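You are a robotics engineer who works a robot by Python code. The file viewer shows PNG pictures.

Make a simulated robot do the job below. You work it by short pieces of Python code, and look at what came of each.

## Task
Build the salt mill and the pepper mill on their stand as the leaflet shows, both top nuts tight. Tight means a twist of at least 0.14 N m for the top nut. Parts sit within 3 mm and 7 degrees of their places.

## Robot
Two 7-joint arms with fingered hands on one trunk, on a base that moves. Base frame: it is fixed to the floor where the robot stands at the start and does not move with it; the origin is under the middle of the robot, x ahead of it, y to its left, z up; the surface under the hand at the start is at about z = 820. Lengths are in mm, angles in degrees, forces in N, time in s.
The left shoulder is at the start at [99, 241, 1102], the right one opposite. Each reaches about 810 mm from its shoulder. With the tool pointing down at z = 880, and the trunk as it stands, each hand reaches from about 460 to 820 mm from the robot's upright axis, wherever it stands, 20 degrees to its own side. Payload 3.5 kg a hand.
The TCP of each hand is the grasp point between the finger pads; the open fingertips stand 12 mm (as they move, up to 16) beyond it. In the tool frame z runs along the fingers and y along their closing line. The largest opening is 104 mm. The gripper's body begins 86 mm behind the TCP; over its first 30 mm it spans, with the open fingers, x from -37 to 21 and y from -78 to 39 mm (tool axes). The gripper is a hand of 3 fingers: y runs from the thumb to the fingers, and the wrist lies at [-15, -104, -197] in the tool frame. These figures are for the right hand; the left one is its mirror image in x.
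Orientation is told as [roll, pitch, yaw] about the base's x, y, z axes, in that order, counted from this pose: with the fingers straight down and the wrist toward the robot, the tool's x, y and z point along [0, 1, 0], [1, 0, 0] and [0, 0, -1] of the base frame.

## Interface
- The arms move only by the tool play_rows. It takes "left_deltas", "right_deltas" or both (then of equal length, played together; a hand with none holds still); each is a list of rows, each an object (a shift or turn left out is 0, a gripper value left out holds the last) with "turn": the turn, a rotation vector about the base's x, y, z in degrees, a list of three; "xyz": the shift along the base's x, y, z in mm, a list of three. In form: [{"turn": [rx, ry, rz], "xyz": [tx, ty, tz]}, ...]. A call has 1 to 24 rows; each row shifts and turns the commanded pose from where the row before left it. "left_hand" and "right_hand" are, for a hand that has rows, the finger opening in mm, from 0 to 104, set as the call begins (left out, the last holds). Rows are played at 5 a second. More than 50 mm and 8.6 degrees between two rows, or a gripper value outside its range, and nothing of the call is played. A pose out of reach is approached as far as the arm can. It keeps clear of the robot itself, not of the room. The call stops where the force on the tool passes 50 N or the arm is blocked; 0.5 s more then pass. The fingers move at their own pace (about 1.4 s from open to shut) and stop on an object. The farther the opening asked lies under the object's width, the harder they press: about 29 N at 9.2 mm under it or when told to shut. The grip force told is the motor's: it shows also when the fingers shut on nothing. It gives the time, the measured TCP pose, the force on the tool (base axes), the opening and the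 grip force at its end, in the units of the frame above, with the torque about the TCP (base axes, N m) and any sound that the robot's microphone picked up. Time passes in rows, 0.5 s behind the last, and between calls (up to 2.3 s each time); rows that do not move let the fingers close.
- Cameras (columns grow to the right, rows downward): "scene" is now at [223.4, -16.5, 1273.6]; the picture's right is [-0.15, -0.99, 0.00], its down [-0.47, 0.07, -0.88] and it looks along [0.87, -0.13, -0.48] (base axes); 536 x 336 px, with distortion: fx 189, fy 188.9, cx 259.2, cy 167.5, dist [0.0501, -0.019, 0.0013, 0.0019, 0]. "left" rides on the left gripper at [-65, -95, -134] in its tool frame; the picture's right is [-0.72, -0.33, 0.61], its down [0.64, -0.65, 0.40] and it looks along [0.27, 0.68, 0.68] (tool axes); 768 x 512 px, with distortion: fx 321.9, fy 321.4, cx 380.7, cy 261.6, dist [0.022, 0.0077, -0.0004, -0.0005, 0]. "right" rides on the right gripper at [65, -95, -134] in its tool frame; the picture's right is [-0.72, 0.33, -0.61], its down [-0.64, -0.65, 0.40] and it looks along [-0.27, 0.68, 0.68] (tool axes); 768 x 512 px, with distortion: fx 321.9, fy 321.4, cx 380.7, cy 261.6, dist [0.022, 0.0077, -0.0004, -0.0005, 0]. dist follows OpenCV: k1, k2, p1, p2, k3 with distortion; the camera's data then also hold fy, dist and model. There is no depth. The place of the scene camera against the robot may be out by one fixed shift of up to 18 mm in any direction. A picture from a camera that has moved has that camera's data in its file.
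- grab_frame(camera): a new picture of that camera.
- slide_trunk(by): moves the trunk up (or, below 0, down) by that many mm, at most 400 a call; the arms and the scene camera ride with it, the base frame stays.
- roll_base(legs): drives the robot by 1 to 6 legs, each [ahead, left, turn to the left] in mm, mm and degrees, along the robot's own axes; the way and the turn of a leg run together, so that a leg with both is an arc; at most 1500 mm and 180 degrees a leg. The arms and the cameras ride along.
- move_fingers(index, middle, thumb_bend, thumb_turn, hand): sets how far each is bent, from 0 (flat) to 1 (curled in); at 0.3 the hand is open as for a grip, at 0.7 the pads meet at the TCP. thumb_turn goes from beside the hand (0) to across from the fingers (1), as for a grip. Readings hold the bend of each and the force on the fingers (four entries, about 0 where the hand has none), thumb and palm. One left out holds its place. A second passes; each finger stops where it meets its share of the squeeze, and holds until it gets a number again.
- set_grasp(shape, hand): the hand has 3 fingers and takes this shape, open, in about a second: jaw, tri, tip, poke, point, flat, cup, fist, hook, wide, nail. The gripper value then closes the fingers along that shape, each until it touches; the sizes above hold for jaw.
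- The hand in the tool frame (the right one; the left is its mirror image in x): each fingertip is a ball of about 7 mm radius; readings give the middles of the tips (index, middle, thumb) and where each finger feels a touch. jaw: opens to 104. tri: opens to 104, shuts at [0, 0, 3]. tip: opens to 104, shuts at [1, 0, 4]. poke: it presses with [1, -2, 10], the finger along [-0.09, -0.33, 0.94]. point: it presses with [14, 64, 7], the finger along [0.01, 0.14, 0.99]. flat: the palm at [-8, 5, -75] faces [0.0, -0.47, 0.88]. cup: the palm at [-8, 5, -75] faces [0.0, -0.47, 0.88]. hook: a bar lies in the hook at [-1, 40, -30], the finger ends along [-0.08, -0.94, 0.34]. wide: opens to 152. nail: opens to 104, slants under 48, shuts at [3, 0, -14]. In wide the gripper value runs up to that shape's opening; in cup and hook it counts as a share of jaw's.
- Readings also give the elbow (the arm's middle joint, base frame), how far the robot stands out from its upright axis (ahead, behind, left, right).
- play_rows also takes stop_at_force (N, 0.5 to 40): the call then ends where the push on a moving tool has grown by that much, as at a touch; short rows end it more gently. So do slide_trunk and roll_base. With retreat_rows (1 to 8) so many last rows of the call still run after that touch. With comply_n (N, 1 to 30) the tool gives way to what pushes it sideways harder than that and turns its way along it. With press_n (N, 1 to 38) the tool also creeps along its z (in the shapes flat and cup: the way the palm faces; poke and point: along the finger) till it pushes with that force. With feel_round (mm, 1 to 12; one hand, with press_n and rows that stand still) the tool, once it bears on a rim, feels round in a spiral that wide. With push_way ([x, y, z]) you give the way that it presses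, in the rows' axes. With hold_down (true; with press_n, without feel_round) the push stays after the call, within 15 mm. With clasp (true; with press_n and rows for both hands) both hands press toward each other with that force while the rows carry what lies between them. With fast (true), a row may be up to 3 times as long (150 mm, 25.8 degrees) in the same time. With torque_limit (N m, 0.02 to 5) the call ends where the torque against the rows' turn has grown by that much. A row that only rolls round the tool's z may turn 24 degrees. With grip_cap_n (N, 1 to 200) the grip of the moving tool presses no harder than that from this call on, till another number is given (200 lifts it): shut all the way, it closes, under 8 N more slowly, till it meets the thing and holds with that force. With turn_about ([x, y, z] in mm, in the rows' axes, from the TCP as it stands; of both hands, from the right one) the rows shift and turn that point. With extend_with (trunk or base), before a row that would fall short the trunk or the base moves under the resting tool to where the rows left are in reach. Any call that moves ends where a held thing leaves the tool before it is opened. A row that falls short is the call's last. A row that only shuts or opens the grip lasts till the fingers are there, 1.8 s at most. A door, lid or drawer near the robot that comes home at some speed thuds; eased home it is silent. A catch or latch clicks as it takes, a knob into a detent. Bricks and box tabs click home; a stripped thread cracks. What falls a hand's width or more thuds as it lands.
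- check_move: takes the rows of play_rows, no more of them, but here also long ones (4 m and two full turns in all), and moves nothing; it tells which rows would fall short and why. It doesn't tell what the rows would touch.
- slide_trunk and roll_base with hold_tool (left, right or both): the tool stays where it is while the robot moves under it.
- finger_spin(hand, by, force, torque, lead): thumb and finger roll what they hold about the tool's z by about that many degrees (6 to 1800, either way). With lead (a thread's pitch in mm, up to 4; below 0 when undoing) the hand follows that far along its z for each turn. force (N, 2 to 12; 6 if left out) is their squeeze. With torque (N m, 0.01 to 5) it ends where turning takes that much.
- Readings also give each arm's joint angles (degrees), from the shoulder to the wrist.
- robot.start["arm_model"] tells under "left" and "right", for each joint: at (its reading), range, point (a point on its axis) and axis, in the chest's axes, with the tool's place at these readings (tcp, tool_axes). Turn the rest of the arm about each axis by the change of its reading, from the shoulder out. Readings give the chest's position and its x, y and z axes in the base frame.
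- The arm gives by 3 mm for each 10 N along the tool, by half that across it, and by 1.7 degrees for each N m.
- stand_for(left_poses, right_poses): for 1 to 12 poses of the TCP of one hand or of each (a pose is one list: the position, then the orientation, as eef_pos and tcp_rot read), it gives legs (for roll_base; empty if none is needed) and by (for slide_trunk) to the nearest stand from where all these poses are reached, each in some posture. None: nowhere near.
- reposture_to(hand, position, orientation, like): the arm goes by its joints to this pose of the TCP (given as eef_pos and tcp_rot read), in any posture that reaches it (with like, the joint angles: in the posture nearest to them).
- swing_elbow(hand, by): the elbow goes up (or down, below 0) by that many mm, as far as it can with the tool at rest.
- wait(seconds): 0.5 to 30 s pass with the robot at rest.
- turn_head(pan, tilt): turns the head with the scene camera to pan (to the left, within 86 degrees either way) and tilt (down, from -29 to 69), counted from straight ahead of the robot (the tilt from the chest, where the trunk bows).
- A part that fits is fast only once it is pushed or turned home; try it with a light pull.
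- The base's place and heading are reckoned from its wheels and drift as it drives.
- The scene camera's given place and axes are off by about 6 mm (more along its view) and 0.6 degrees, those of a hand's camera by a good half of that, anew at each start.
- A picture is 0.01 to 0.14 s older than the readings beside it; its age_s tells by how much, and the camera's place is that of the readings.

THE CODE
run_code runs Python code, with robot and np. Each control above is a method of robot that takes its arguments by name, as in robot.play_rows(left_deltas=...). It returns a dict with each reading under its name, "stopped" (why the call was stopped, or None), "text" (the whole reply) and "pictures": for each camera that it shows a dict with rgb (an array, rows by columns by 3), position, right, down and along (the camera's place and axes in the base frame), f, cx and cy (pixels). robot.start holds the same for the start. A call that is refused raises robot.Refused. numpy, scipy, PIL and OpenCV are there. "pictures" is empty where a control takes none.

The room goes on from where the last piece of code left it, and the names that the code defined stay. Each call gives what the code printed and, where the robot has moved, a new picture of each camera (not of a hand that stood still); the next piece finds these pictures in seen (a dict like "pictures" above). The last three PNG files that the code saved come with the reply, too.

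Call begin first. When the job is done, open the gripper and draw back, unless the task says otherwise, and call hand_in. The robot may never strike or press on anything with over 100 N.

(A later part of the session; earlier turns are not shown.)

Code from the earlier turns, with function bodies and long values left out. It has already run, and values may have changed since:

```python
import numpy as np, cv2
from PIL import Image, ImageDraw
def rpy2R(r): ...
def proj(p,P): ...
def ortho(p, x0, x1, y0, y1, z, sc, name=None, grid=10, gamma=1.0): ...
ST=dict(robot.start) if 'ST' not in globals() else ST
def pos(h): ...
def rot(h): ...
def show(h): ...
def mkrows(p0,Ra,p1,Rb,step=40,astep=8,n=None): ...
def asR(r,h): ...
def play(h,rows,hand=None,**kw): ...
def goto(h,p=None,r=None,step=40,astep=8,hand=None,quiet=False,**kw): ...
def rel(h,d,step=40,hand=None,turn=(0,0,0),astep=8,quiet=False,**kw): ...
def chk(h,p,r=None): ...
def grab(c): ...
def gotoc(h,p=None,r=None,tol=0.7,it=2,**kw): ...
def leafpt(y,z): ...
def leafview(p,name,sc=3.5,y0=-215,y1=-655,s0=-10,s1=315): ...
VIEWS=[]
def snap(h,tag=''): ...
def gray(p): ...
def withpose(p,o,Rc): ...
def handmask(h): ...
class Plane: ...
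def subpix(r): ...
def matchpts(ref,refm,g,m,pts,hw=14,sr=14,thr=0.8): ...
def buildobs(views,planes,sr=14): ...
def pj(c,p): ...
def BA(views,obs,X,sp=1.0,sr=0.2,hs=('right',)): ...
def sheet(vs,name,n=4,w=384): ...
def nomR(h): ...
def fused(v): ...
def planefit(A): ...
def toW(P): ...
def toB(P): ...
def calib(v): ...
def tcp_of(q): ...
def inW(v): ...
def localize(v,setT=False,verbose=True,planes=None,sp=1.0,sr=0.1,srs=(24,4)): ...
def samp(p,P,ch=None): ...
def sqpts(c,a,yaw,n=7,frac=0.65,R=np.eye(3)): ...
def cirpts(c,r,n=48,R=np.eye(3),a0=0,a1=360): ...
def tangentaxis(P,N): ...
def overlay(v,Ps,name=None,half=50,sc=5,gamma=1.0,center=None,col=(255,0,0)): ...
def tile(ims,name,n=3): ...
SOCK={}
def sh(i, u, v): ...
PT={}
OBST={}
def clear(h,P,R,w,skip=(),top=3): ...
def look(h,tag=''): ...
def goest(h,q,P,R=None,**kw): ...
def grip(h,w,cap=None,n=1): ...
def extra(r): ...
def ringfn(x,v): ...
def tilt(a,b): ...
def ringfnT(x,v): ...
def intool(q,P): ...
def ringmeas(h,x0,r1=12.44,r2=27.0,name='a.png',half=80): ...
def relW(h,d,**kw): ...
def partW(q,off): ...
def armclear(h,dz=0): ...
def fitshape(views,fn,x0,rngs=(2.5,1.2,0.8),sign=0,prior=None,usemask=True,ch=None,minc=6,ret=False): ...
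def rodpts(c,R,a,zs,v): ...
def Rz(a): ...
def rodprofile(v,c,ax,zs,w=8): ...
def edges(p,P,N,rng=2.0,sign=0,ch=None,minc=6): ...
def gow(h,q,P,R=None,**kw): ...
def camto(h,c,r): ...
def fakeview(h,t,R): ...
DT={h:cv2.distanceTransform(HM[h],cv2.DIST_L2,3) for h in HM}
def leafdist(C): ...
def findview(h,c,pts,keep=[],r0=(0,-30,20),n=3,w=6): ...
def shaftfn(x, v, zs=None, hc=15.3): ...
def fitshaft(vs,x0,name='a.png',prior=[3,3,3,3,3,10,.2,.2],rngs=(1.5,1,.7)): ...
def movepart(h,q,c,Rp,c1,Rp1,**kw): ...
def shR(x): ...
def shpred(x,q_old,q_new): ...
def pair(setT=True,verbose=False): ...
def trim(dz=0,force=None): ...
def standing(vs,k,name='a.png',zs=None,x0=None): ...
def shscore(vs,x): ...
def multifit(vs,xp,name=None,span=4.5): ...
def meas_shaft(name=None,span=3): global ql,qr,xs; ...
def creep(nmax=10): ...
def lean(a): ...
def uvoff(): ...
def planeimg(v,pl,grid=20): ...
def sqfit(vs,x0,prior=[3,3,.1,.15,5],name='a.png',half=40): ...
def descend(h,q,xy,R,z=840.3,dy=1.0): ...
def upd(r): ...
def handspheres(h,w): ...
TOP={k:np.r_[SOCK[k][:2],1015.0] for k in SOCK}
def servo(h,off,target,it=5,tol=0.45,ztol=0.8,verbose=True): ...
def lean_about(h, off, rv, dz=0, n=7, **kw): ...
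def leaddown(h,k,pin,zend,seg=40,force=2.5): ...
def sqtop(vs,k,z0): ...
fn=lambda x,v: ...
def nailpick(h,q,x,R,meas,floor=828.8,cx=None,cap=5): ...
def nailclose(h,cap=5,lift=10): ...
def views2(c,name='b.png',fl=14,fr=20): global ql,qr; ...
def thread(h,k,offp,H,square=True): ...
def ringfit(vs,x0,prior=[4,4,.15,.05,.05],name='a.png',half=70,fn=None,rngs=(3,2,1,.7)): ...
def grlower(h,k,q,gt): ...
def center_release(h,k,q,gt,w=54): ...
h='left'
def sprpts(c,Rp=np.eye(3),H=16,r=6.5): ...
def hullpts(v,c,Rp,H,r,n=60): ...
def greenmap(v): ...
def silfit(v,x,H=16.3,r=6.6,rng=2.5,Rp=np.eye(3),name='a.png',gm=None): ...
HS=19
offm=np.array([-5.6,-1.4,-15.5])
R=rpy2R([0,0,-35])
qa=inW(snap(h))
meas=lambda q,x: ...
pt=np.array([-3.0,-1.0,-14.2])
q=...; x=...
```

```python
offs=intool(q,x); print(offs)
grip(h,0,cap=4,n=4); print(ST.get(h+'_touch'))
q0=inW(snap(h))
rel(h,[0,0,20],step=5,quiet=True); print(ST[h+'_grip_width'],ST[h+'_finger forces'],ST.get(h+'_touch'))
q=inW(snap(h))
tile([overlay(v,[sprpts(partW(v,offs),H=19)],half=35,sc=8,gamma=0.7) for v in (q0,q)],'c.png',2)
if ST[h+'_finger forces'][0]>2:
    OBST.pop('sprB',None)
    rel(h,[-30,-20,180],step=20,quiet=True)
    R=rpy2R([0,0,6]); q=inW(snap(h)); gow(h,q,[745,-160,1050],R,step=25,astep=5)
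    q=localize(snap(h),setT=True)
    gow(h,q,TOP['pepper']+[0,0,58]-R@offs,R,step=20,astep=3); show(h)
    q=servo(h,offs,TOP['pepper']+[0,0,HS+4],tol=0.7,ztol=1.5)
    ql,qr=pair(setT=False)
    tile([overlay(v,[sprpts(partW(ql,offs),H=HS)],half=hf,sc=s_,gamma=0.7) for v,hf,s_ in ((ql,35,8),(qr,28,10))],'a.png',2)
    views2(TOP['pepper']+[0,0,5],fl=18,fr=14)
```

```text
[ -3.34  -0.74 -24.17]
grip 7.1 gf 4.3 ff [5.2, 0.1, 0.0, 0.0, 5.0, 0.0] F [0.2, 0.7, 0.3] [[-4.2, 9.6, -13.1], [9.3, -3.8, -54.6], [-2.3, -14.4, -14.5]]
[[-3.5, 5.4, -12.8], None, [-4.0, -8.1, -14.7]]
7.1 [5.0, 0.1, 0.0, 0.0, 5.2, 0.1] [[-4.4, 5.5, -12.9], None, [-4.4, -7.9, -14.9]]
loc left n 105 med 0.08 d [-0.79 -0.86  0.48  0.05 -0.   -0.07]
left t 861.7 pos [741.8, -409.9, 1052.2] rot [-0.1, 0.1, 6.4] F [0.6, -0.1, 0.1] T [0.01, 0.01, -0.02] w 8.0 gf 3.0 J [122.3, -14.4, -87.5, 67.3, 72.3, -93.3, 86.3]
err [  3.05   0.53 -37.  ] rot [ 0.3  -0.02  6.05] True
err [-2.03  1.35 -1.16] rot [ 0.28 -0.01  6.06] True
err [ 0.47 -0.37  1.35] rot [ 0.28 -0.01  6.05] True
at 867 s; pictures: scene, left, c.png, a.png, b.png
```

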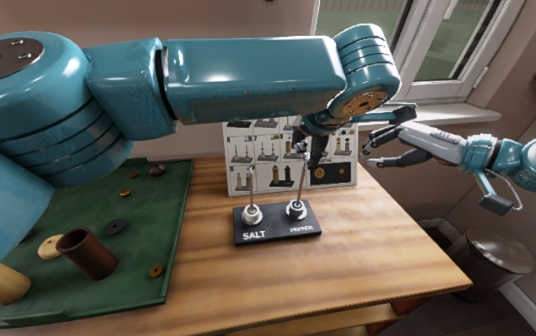

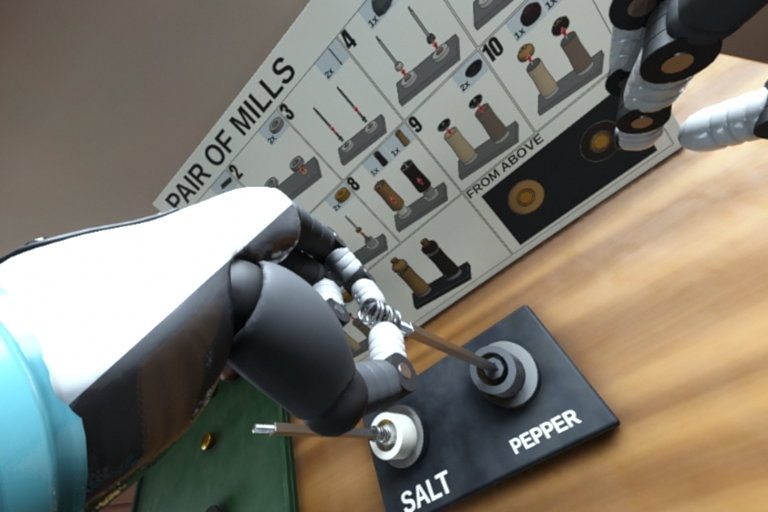

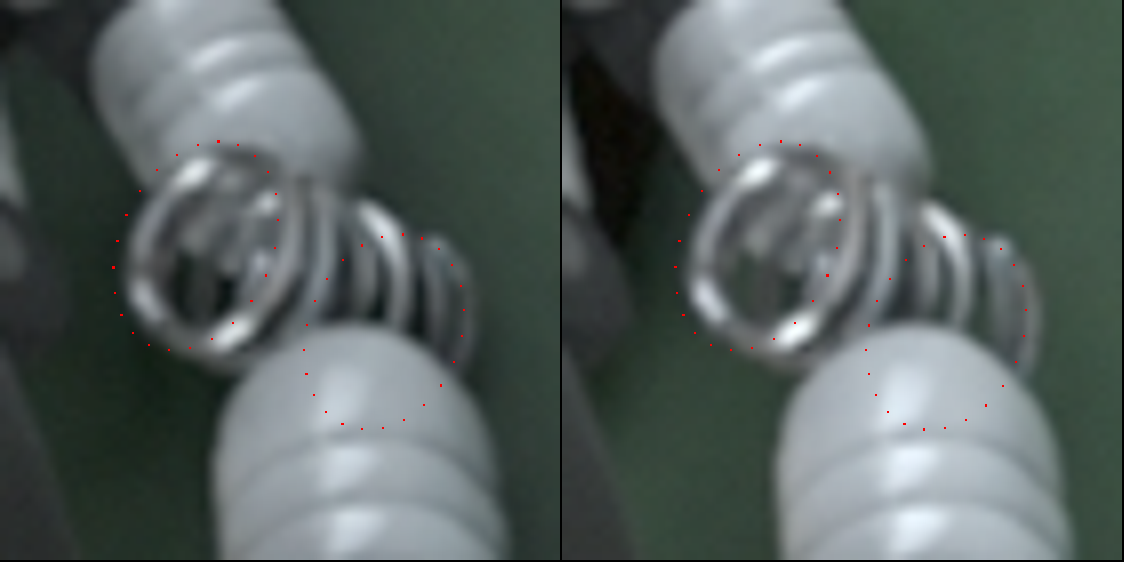

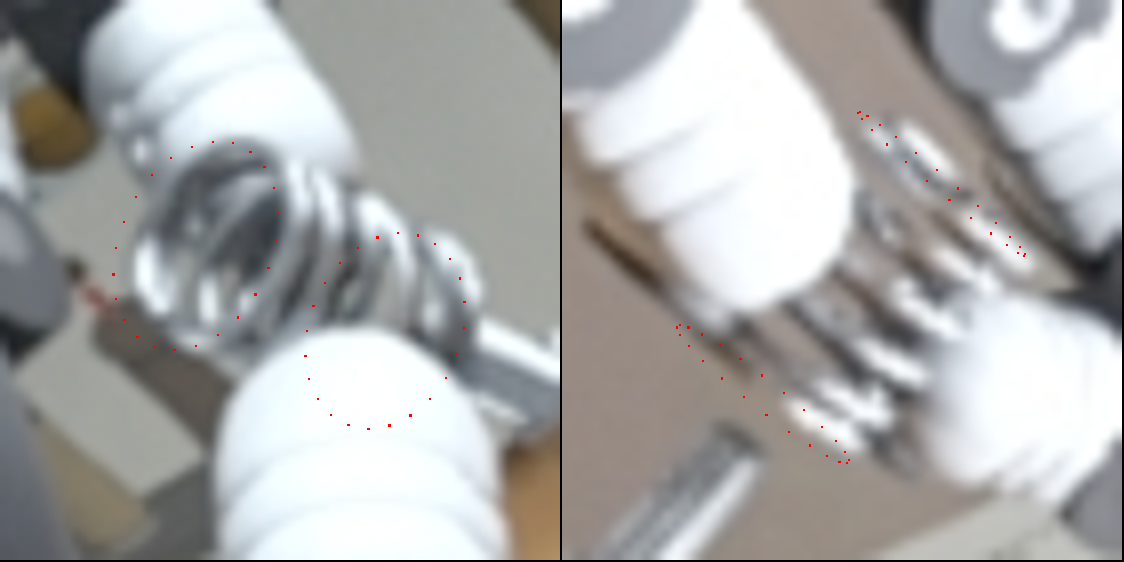

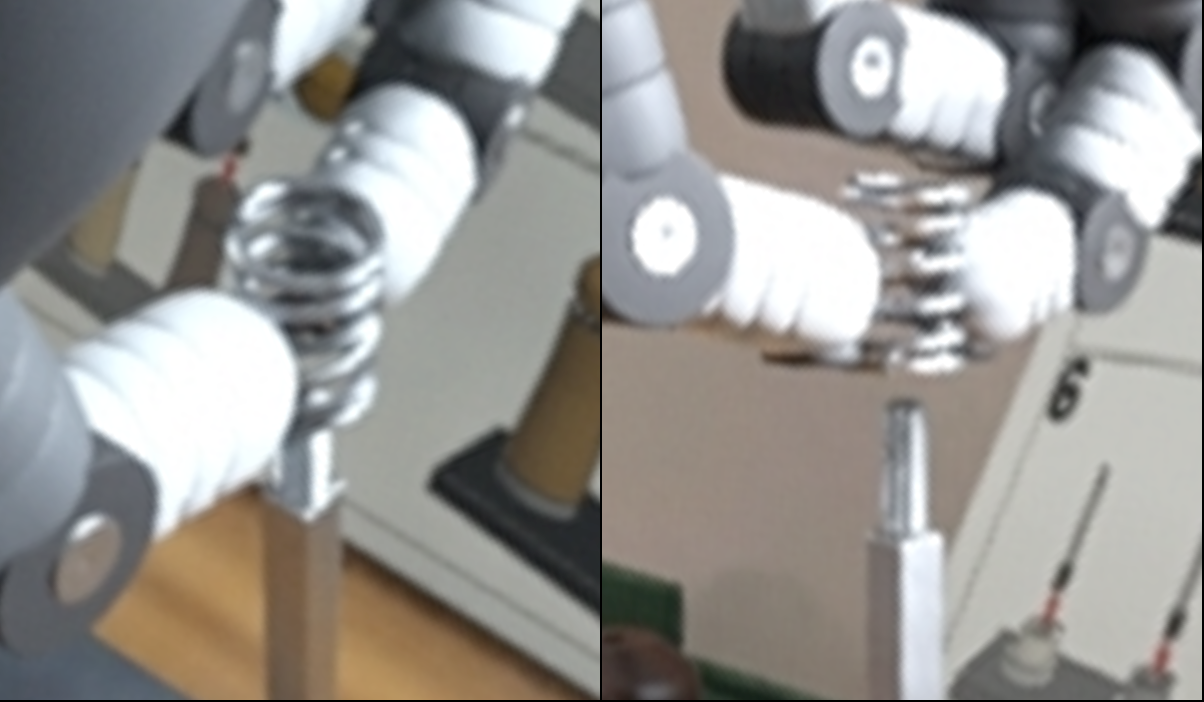

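```python
offs=np.array([-4.6,-1.1,-24.2]); offm=np.array([-4.5,-1.2,-14.2])
q=servo(h,offs,TOP['pepper']+[0,0,HS+1.5],tol=0.7,ztol=1.2,it=3)
r=rel(h,[0,0,-11],step=1.5,stop_at_force=1.8,quiet=True)
if not r['stopped']:
    q=servo(h,offs,TOP['pepper']+[0,0,HS-11],tol=0.55)
    r=rel(h,[0,0,-9],step=1,stop_at_force=1.8,quiet=True)
if not r['stopped']:
    r=rel(h,[0,0,-14],step=2,stop_at_force=1.8,quiet=True)
views2(TOP['pepper']+[0,0,-18],fl=22,fr=18); print(ST[h+'_force'],ST[h+'_touch'],ST[h+'_finger forces'],partW(ql,offm)-TOP['pepper'])
```

```text
err [ 0.73  1.02 -1.23] rot [ 0.28 -0.01  6.05] True
err [ 0.66  0.01 -1.16] rot [ 0.28 -0.02  6.05] True
err [-0.02 -0.65 -0.82] rot [ 0.28 -0.02  6.05] True
err [ 1.08  0.3  -0.88] rot [ 0.28 -0.02  6.05] True
err [-0.48  0.41  0.03] rot [ 0.29 -0.01  6.05] True
[-0.3, 0.1, -0.5] [[-5.4, 5.8, -12.0], None, [-4.2, -7.9, -15.0]] [4.2, 0.0, 0.1, 0.1, 4.2, 0.0] [  0.87  -1.39 -23.5 ]
at 877 s; pictures: scene, left, b.png
```

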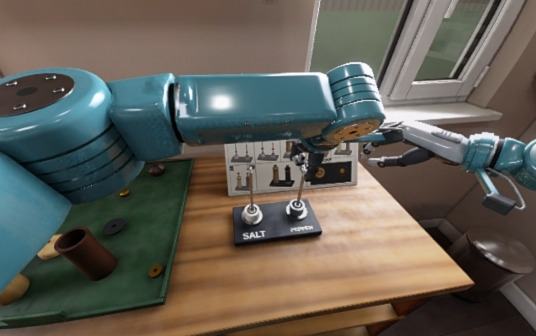

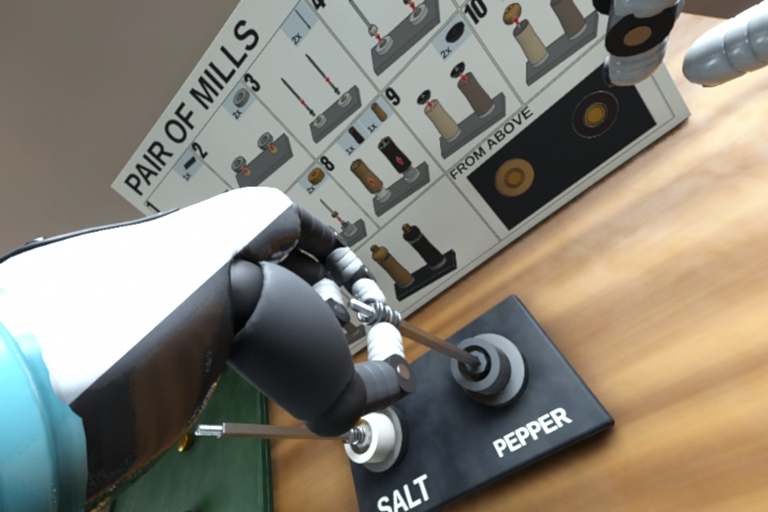

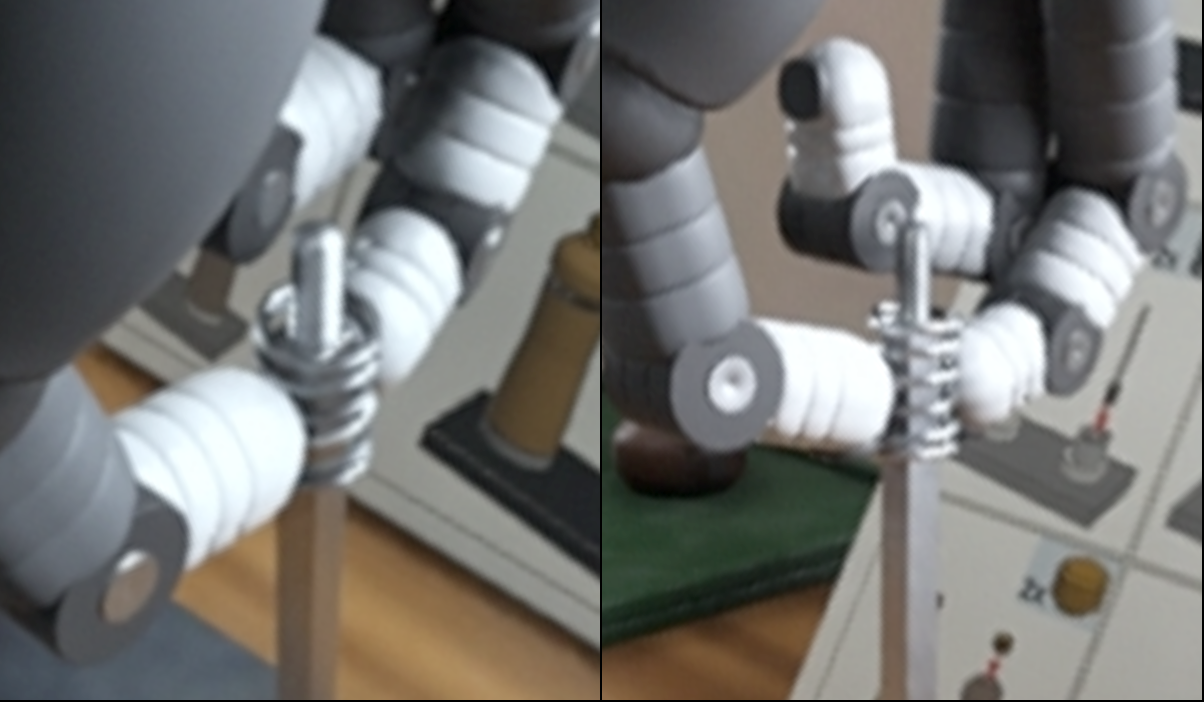

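```python
q=localize(snap(h),verbose=False); ax=tcp_of(q)[1][:,1]
lean_about(h,offm,-25*ax,dz=-2,n=14,stop_at_force=3); show(h); print(armclear(h),armclear(h,-100))
ok=leaddown(h,'pepper',offm,935,seg=30,force=2.2); print(ok,armclear(h),armclear(h,-47))
q=localize(snap(h),verbose=False); p0,Rt=tcp_of(q); print(clear(h,p0-[0,0,47],Rt,14,skip=('stP','ringP','shP')))
```

```text
left t 881.6 pos [745.7, -414.2, 972.4] rot [-24.7, 0.0, 6.4] F [0.2, 0.4, -1.0] T [0.04, 0.0, -0.02] w 7.6 gf 3.3 J [106.5, 1.8, -88.5, 93.5, 53.3, -76.6, 110.8]
([(112, 'shS'), (136, 'shP')], array([ 611.27,  -52.5 , 1134.9 ])) ([(55, 'shS'), (87, 'shP')], array([ 611.27,  -52.5 , 1074.9 ]))
pin [  0.47   0.36 988.33] [-0.1, 0.0, 0.2] True
pin [ -0.63   0.44 957.89] [-0.7, -0.5, -0.4] True
pin [  0.67  -1.74 935.79] [-0.6, 0.6, 0.8] True
True ([(79, 'shS'), (104, 'shP')], array([ 608.83,  -53.64, 1108.19])) ([(57, 'shS'), (87, 'shP')], array([ 608.83,  -53.64, 1079.99]))
[(38.2, 'shS', 16), (66.4, 'spS', 16), (74.2, 'stS', 16)]
at 887 s; pictures: scene, left
```

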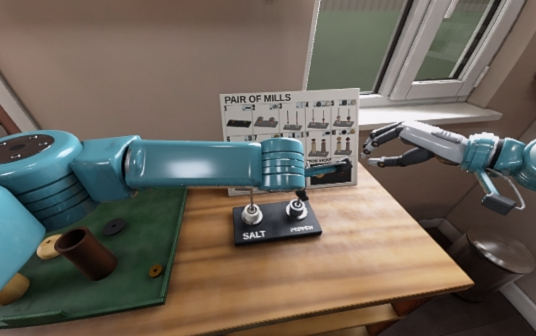

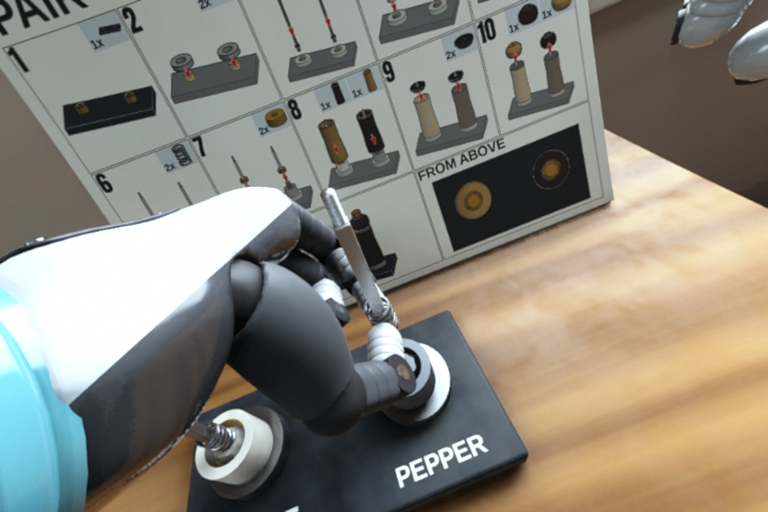

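```python
ok=leaddown(h,'pepper',offm,888.5,seg=25,force=2.2); print(ok,armclear(h))
if ok:
    grip(h,30,n=3)
    rel(h,[0,3,30],step=6,stop_at_force=3,quiet=True)
    views2(np.r_[SOCK['pepper'][:2],885],fl=22,fr=14)
    rel(h,[0,4,140],step=15,stop_at_force=4); OBST['spP']=(741.5,-415.2,7,896)
```

```text
pin [  0.72  -1.68 935.75] [1.0, 0.6, 0.1] True
pin [ -0.78  -1.04 910.28] [-0.6, 0.4, -1.2] True
pin [  0.37   1.82 889.37] [0.0, -0.2, -0.4] True
True ([(57, 'shS'), (89, 'shP')], array([ 608.55,  -53.23, 1083.18]))
grip 30.5 gf 0.0 ff [0.0, 0.0, 0.0, 0.1, 0.0, 0.0] F [1.1, -0.6, -1.4] [[-2.3, 21.8, -14.6], [8.8, -3.2, -46.8], [-2.4, -23.5, -14.6]]
left t 902.2 pos [746.4, -407.6, 1044.0] rot [-24.7, 0.0, 6.5] F [1.2, 0.4, 0.0] T [0.01, 0.02, -0.02] w 30.5 gf 0.1 J [113.3, 2.5, -82.9, 91.3, 61.4, -80.0, 105.7]
at 902 s; pictures: scene, left, b.png
```

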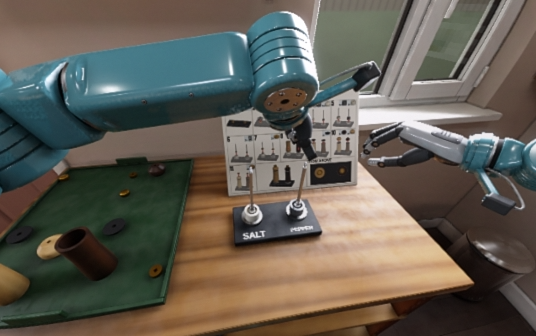

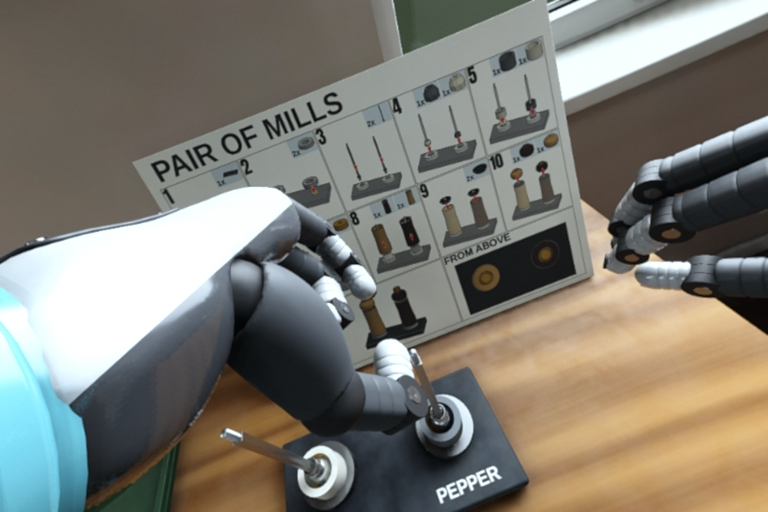

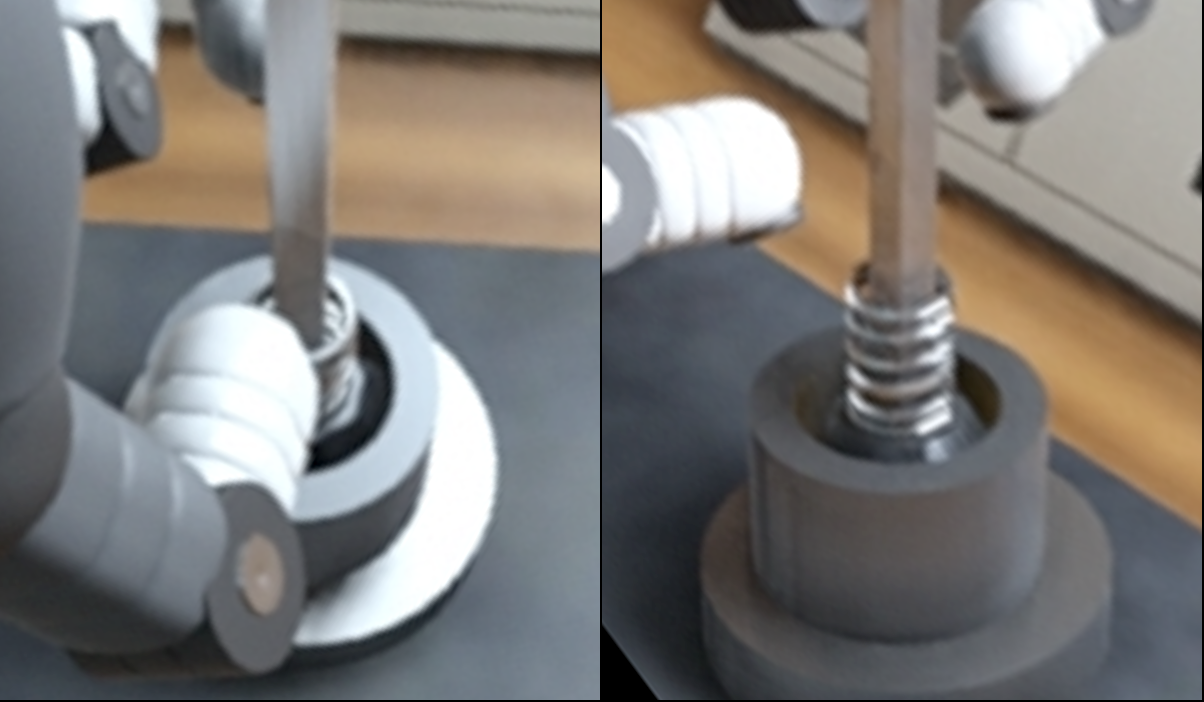

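```python
rel(h,[0,0,20],quiet=True)
q=inW(snap(h)); gow(h,q,[735,-200,1060],rpy2R([0,0,0]),step=25,astep=4,hand=37)
q=localize(snap(h),setT=True)
gow(h,q,[700,-70,990],rpy2R([0,0,0]),step=25,astep=4); qa=localize(snap(h),verbose=True); show(h)
ortho(qa,540,720,-160,20,842,5,name='b.png',grid=10,gamma=0.8)
xw=sqfit([qa],PT['washA'],prior=[3,3,.1,.15,5])
```

```text
loc left n 169 med 0.06 d [ 1.1  -0.3  -0.18  0.07 -0.08 -0.  ]
loc left n 36 med 0.05 d [-0.6   0.11  0.68  0.01 -0.01 -0.  ]
left t 908.6 pos [700.0, -68.5, 991.3] rot [0.0, 0.0, 0.3] F [-0.5, 0.6, 0.8] T [0.01, -0.03, 0.04] w 36.2 gf 0.1 J [112.2, 57.0, -86.0, 130.0, 67.0, -85.2, 73.6]
sq [625.77 -85.8  836.63   6.37  42.77] 0.087 28
at 909 s; pictures: scene, left, b.png, a.png
```

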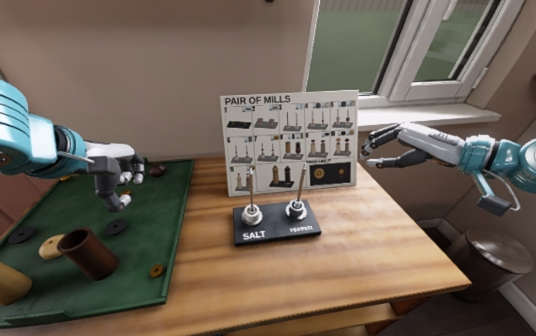

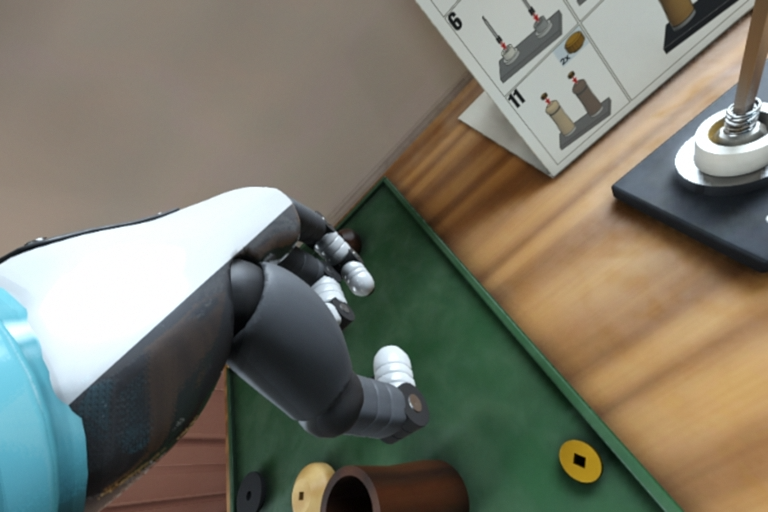

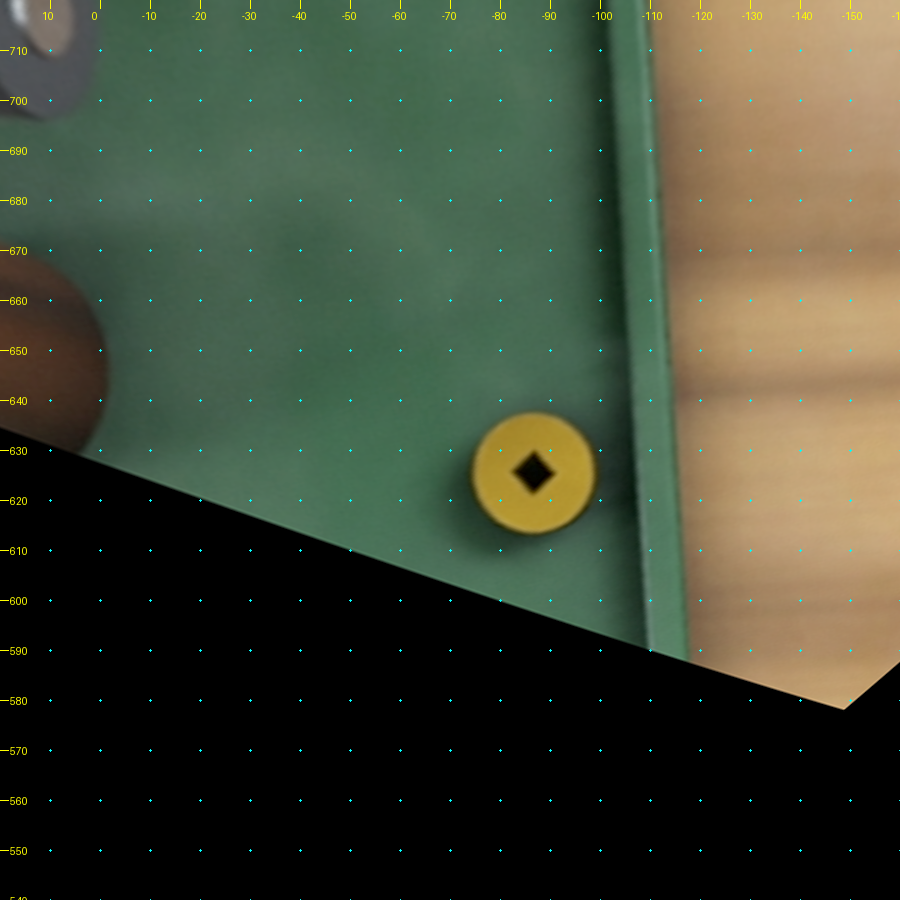

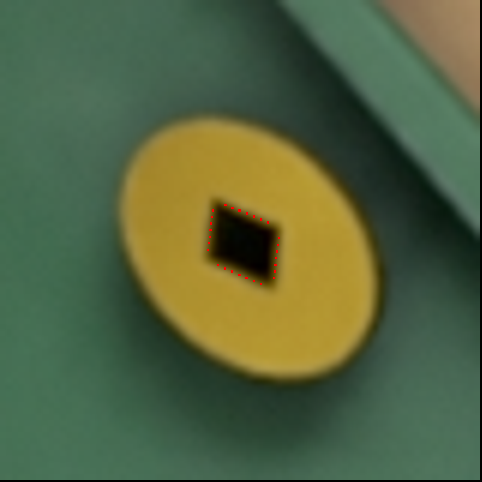

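```python
cands=[]
for i,v in enumerate(VIEWS):
    try:
        if v['base'][0]>300: continue
        uv=np.array(proj(v,np.array([[575,-86,842.],[626,-86,837.]]))); 
        if uv.shape!=(2,2): continue
        d=np.array([575,-86,842.])-np.array(v['position'])
        if d@np.array(v['along'])<30: continue
        u=uv.round().astype(int)
        if (u>=0).all() and (u[:,0]<768).all() and (u[:,1]<512).all() and min(DT[v['h']][u[0,1],u[0,0]],DT[v['h']][u[1,1],u[1,0]])>8: cands.append((round(np.linalg.norm(d)),i,v['h'],v['t']))
    except Exception as e: pass
cands.sort(); print(cands[:8])
ims=[]
for c_ in cands[:2]:
    ortho(VIEWS[c_[1]],530,670,-140,0,842,4,name='t.png',grid=10,gamma=0.8); ims.append(np.array(Image.open('t.png').convert('RGB')))
sv=seen['scene']; ortho(sv,530,670,-140,0,842,4,name='t.png',grid=10,gamma=0.8); ims.append(np.array(Image.open('t.png').convert('RGB')))
tile(ims,'b.png',3)
```

```text
[(188, 136, 'left', 400.5), (188, 137, 'left', 402.5), (197, 138, 'left', 403.9), (199, 135, 'left', 396.7), (219, 134, 'left', 394.7), (283, 25, 'right', 76.4), (284, 133, 'left', 390.7), (489, 90, 'left', 306.8)]
at 909 s; pictures: t.png, b.png
```

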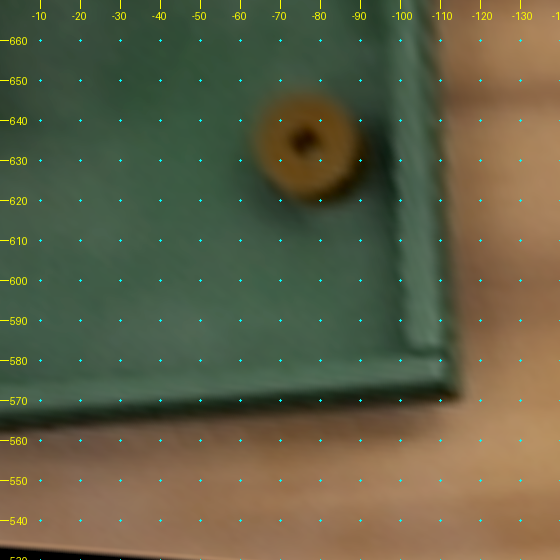

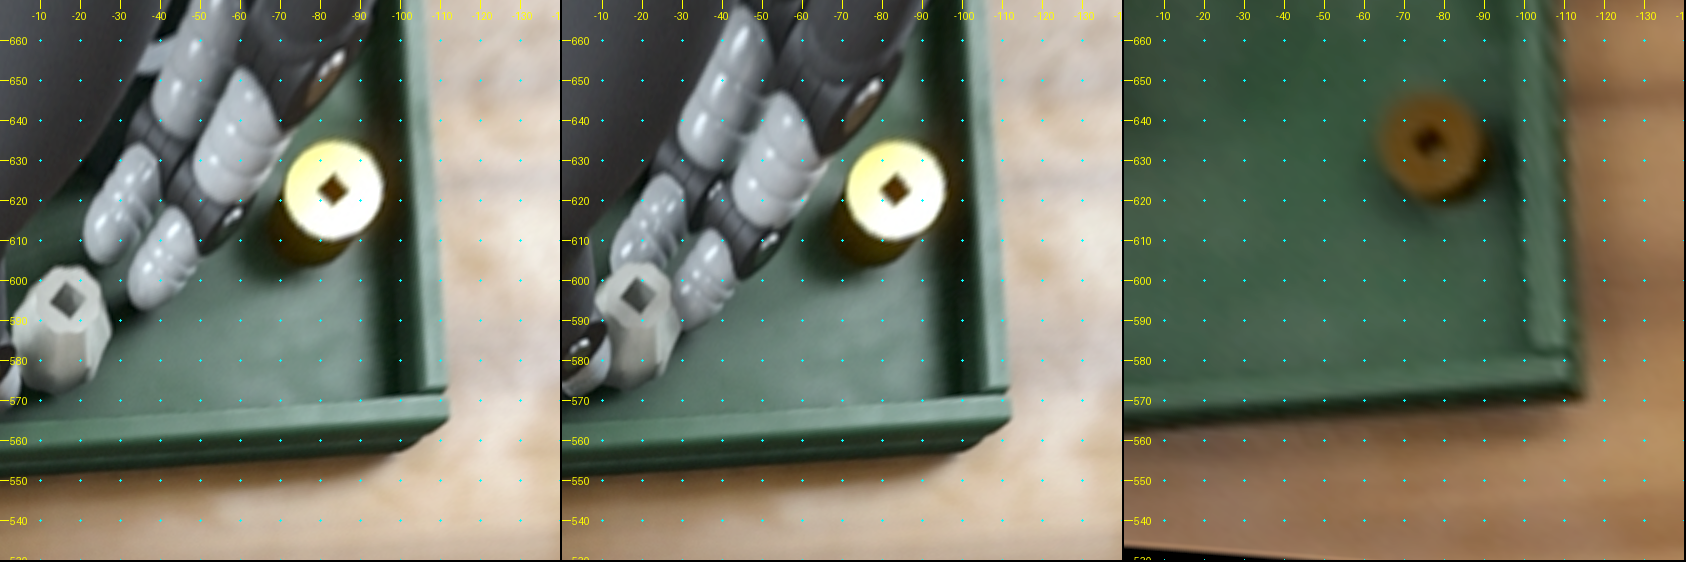

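```python
for P in ([690,-50],[720,-45]):
  for ya in (20,30,44):
    R=rpy2R([0,0,ya]); print(P,ya,clear(h,np.r_[P,822],R,30,skip=('washA',)),str(chk(h,toB(np.r_[P,822]),[0,0,ya]))[:60].replace('\n',' '))
for ya in (0,15,30):
    R=rpy2R([0,0,ya]); P=np.array([626,-86,847.]); print('poke',ya,clear(h,P,R,6,skip=('washA',)),str(chk(h,toB(P),[0,0,ya]))[:60].replace('\n',' '))
print({k:(v['range'] if isinstance(v,dict) and 'range' in v else '') for k,v in enumerate(robot.start['arm_model']['left']['joints'])} if 'joints' in robot.start['arm_model']['left'] else robot.start['arm_model']['left'].keys())
```

```text
[690, -50] 20 [(25.4, 'bodyD', 15), (56.1, 'discA', 2), (145.6, 'nutA', 2)] every row is in reach left fingertips at the last pose, as n
[690, -50] 30 [(26.6, 'bodyD', 16), (48.1, 'discA', 2), (136.9, 'shS', 19)] every row is in reach left fingertips at the last pose, as n
[690, -50] 44 [(22.9, 'bodyD', 16), (39.1, 'discA', 2), (115.8, 'shS', 19)] every row is in reach left fingertips at the last pose, as n
[720, -45] 20 [(20.8, 'bodyD', 17), (46.7, 'discA', 7), (121.5, 'nutA', 2)] every row is in reach left fingertips at the last pose, as n
[720, -45] 30 [(31.7, 'bodyD', 17), (42.7, 'discA', 7), (117.4, 'nutA', 2)] every row is in reach left fingertips at the last pose, as n
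[720, -45] 44 [(35.2, 'discA', 2), (40.5, 'bodyD', 16), (109.7, 'shS', 19)] every row is in reach left fingertips at the last pose, as n
poke 0 [(52.1, 'bodyD', 16), (128.6, 'discA', 7), (182.9, 'ringS', 2)] left hand would fall short: row 7, 8 (row 7: joint 4 at its 
poke 15 [(48.7, 'bodyD', 16), (124.6, 'discA', 7), (187.0, 'shS', 19)] every row is in reach left fingertips at the last pose, as n
poke 30 [(46.2, 'bodyD', 16), (119.1, 'discA', 2), (156.9, 'shS', 19)] every row is in reach left fingertips at the last pose, as n
dict_keys(['at', 'range', 'point', 'axis', 'slides', 'tcp', 'tool_axes'])
at 909 s; pictures: scene
```

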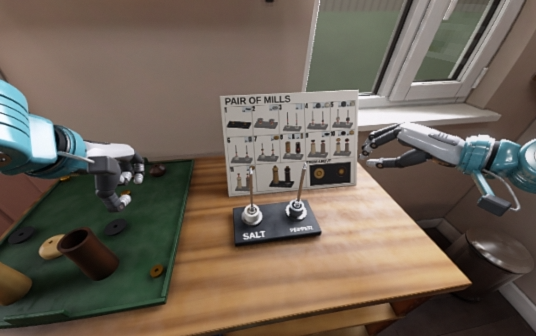

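```python
xw=np.array([952.8,95.4,836.7,6.4,63.3]); R=rpy2R([0,0,-24])
print(chk(h,toB(np.r_[xw[:2],822]),[0,0,-24]))
q=inW(snap(h)); gow(h,q,[800,-20,1010],rpy2R([0,0,-10]),step=25,astep=4,hand=35)
q=inW(snap(h)); gow(h,q,np.r_[xw[:2]-[15,0],960],R,step=20,astep=4); print(armclear(h),armclear(h,-138))
q=inW(snap(h)); gow(h,q,np.r_[xw[:2],895],R,step=12,stop_at_force=3); qa=inW(snap(h)); xw=sqfit([qa],xw,prior=[4,4,.1,.15,5]); show(h); print(armclear(h),armclear(h,-73))
ortho(qa,880,1050,0,190,842,4,name='b.png',grid=10,gamma=0.8)
```

```text
left hand would fall short: row 8 (row 8: the arm is stretched; short by 14.0 mm and 1.0 degrees; the last pose is in reach with the trunk moved by -150.0 mm; with extend_with the robot looks for a place from which the rows are in reach)
left fingertips at the last pose, as now bent (base frame): [[975.0, 88.0, 836.0], [953.0, 109.0, 870.0], [928.0, 109.0, 837.0]]
([(149, 'bodyL'), (151, 'bodyD')], array([ 575.39,  105.79, 1130.31])) ([(63, 'bodyL'), (65, 'bodyD')], array([ 575.39,  105.79, 1047.51]))
  !! left hand out of reach, approached as far as the arm can: row 6 (row 6: the arm is stretched; short by 7.0 mm and 0.0 degrees)
sq [954.95  95.9  836.7    6.46  62.25] 0.086 28
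left t 917.4 pos [948.3, 97.7, 900.9] rot [-0.3, 0.0, -23.7] F [0.5, 0.1, -0.1] T [0.03, 0.01, -0.01] w 35.7 gf 0.1 J [98.7, 25.2, -76.2, 14.0, 101.2, -60.8, -41.8]
([(111, 'bodyD'), (131, 'bodyL')], array([ 593.81,   66.61, 1102.71])) ([(63, 'bodyD'), (88, 'bodyL')], array([ 593.81,   66.61, 1058.91]))
at 917 s; pictures: scene, left, a.png, b.png
```

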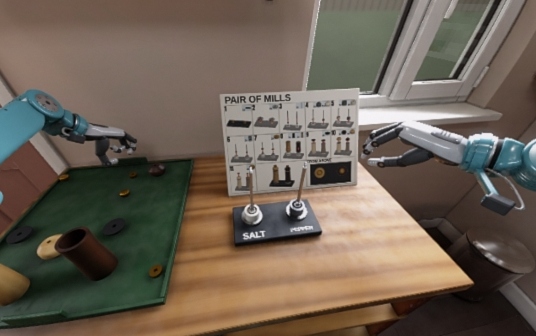

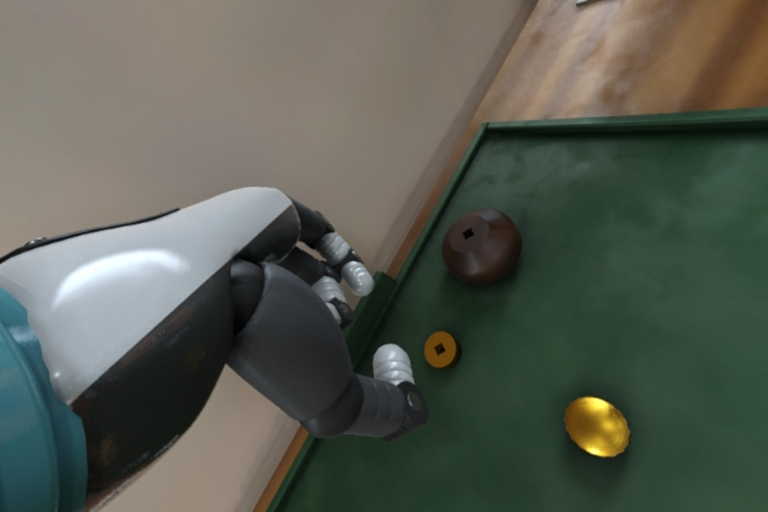

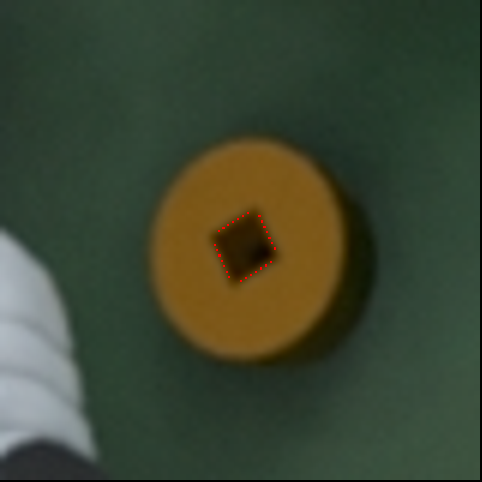

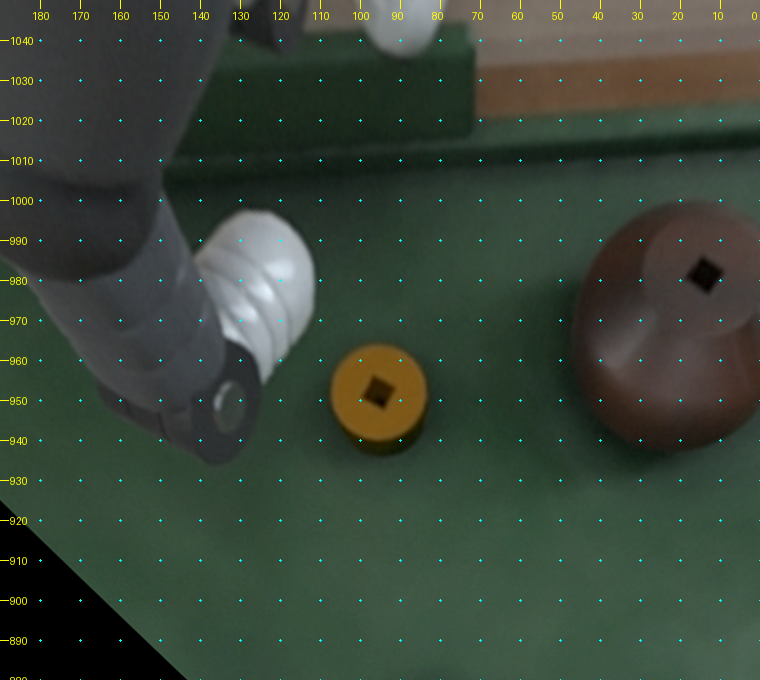

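```python
rel('left',[-70,-20,90],step=20,quiet=True)
rel('right',[-50,-20,50],step=20,quiet=True)
goto('right',[670,-640,1100],[0,-20,15],step=25,astep=5)
r=upd(robot.roll_base(legs=[[0,130,0]])); print(ST['robot x, y, heading']); show('left'); show('right')
q=localize(snap('right'),setT=True,sp=5,sr=1); q=localize(snap('right'),setT=True)
for ya in (-24,-20,-15): print(ya,str(chk(h,toB(np.r_[953,95.4,820]),[0,0,ya]))[:90])
```

```text
right t 922.1 pos [669.6, -637.3, 1101.8] rot [0.6, -19.9, 14.9] F [-0.8, -0.3, 0.0] T [-0.01, 0.02, -0.01] w 5.0 gf 0.0 J [102.6, 98.4, -60.5, 128.6, 91.2, -59.3, 21.2]
[214.2, -142.4, 0.5]
left t 923.2 pos [875.6, 216.0, 989.4] rot [-0.3, -0.2, -24.0] F [-0.1, 0.3, 0.1] T [-0.04, 0.04, -0.01] w 35.7 gf 0.1 J [105.9, 51.0, -82.6, 67.3, 93.9, -63.9, -8.9]
right t 923.2 pos [668.0, -500.6, 1100.7] rot [0.2, -19.9, 15.3] F [0.0, 1.3, 1.1] T [-0.04, 0.01, -0.05] w 5.0 gf 0.0 J [102.6, 98.4, -60.5, 128.6, 91.2, -59.4, 21.1]
loc right n 187 med 0.06 d [-0.73 -2.06  0.5  -0.09  0.1  -0.01]
loc right n 187 med 0.06 d [ 0.19 -0.75  0.   -0.05  0.1  -0.01]
-24 every row is in reach
left fingertips at the last pose, as now bent (base frame): [[974.0,
-20 every row is in reach
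left fingertips at the last pose, as now bent (base frame): [[975.0,
-15 every row is in reach
left fingertips at the last pose, as now bent (base frame): [[975.0,
at 924 s; pictures: scene, right, left
```

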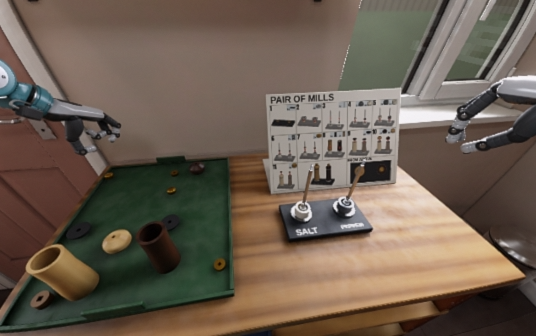

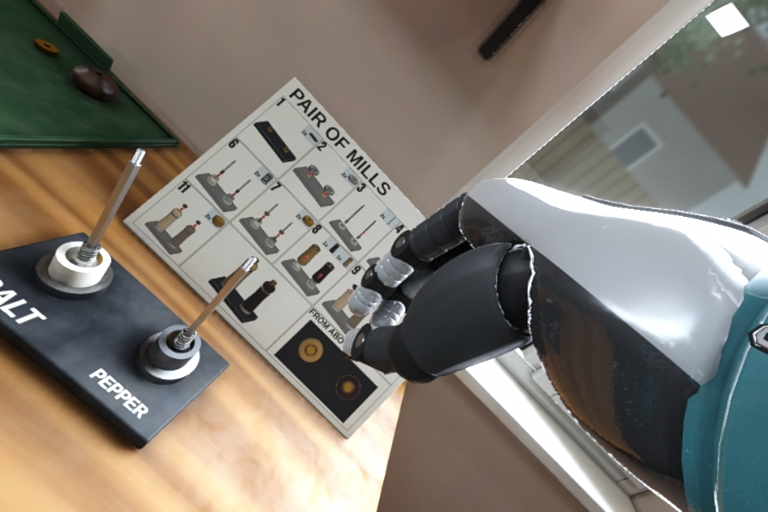

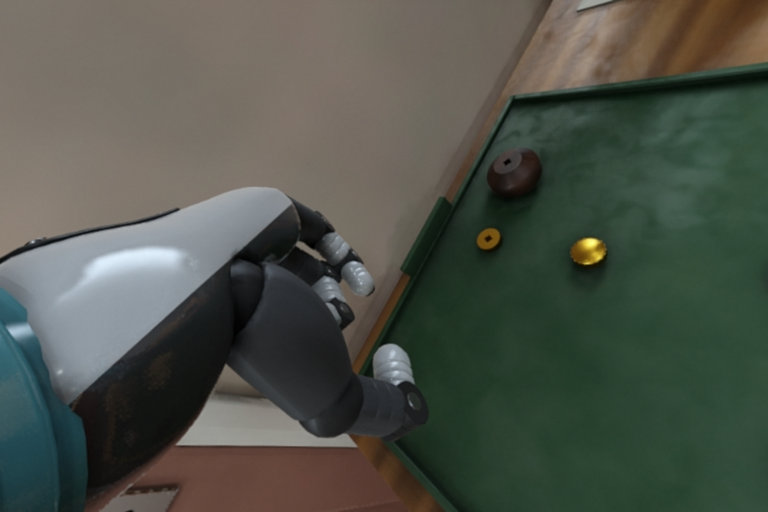

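```python
R=rpy2R([0,0,-23]); q=inW(snap(h)); gow(h,q,np.r_[953,95.4,960],R,step=20); print(armclear(h),armclear(h,-138))
q=inW(snap(h)); gow(h,q,np.r_[953,95.4,885],R,step=12,stop_at_force=3); q=inW(snap(h))
measw=lambda q,x:sqfit([q],x,prior=[4,4,.1,.1,4])
xw=sqfit([q],[953,95.4,836.7,6.4,63],prior=[5,5,.1,.1,4]); print(armclear(h),armclear(h,-63))
q,xw=nailpick(h,q,xw,R,measw,cx=-2.5); show(h); print(ST[h+'_finger forces'])
```

```text
([(137, 'bodyL'), (183, 'bodyD')], array([ 585.98,  201.28, 1128.05])) ([(49, 'bodyL'), (110, 'bodyD')], array([ 585.98,  201.28, 1045.25]))
sq [953.6   95.3  836.7    6.46  61.67] 0.08 28
([(99, 'bodyL'), (146, 'bodyD')], array([ 588.5 ,  204.97, 1092.55])) ([(56, 'bodyL'), (114, 'bodyD')], array([ 588.5 ,  204.97, 1054.75]))
sq [954.65  95.1  836.71   6.6   61.36] 0.088 28
tool [-1.37 -0.88  8.7 ]
sq [953.55  95.09 836.71   6.63  60.51] 0.08 28
tool [ -3.67  -1.05 -12.12]
sq [954.23  94.97 836.71   6.68  60.79] 0.095 28
tool [ -2.13   0.39 -11.8 ]
[-0.3, 1.0, 2.1] [[-6.0, 20.6, -7.5], None, None]
sq [953.96  94.76 836.71   6.67  61.05] 0.087 28
down tool [ -2.92  -0.87 -16.2 ] -8.297375836713513
left t 938.0 pos [955.9, 102.8, 820.4] rot [-0.3, -0.3, -22.5] F [0.3, 0.0, 2.5] T [-0.01, -0.04, 0.0] w 35.6 gf 0.0 J [89.6, 21.8, -83.0, 34.2, 91.1, -45.8, -14.9]
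[3.2, 0.0, 0.0, 0.1, 0.1, 0.0]
at 938 s; pictures: scene, left, a.png
```

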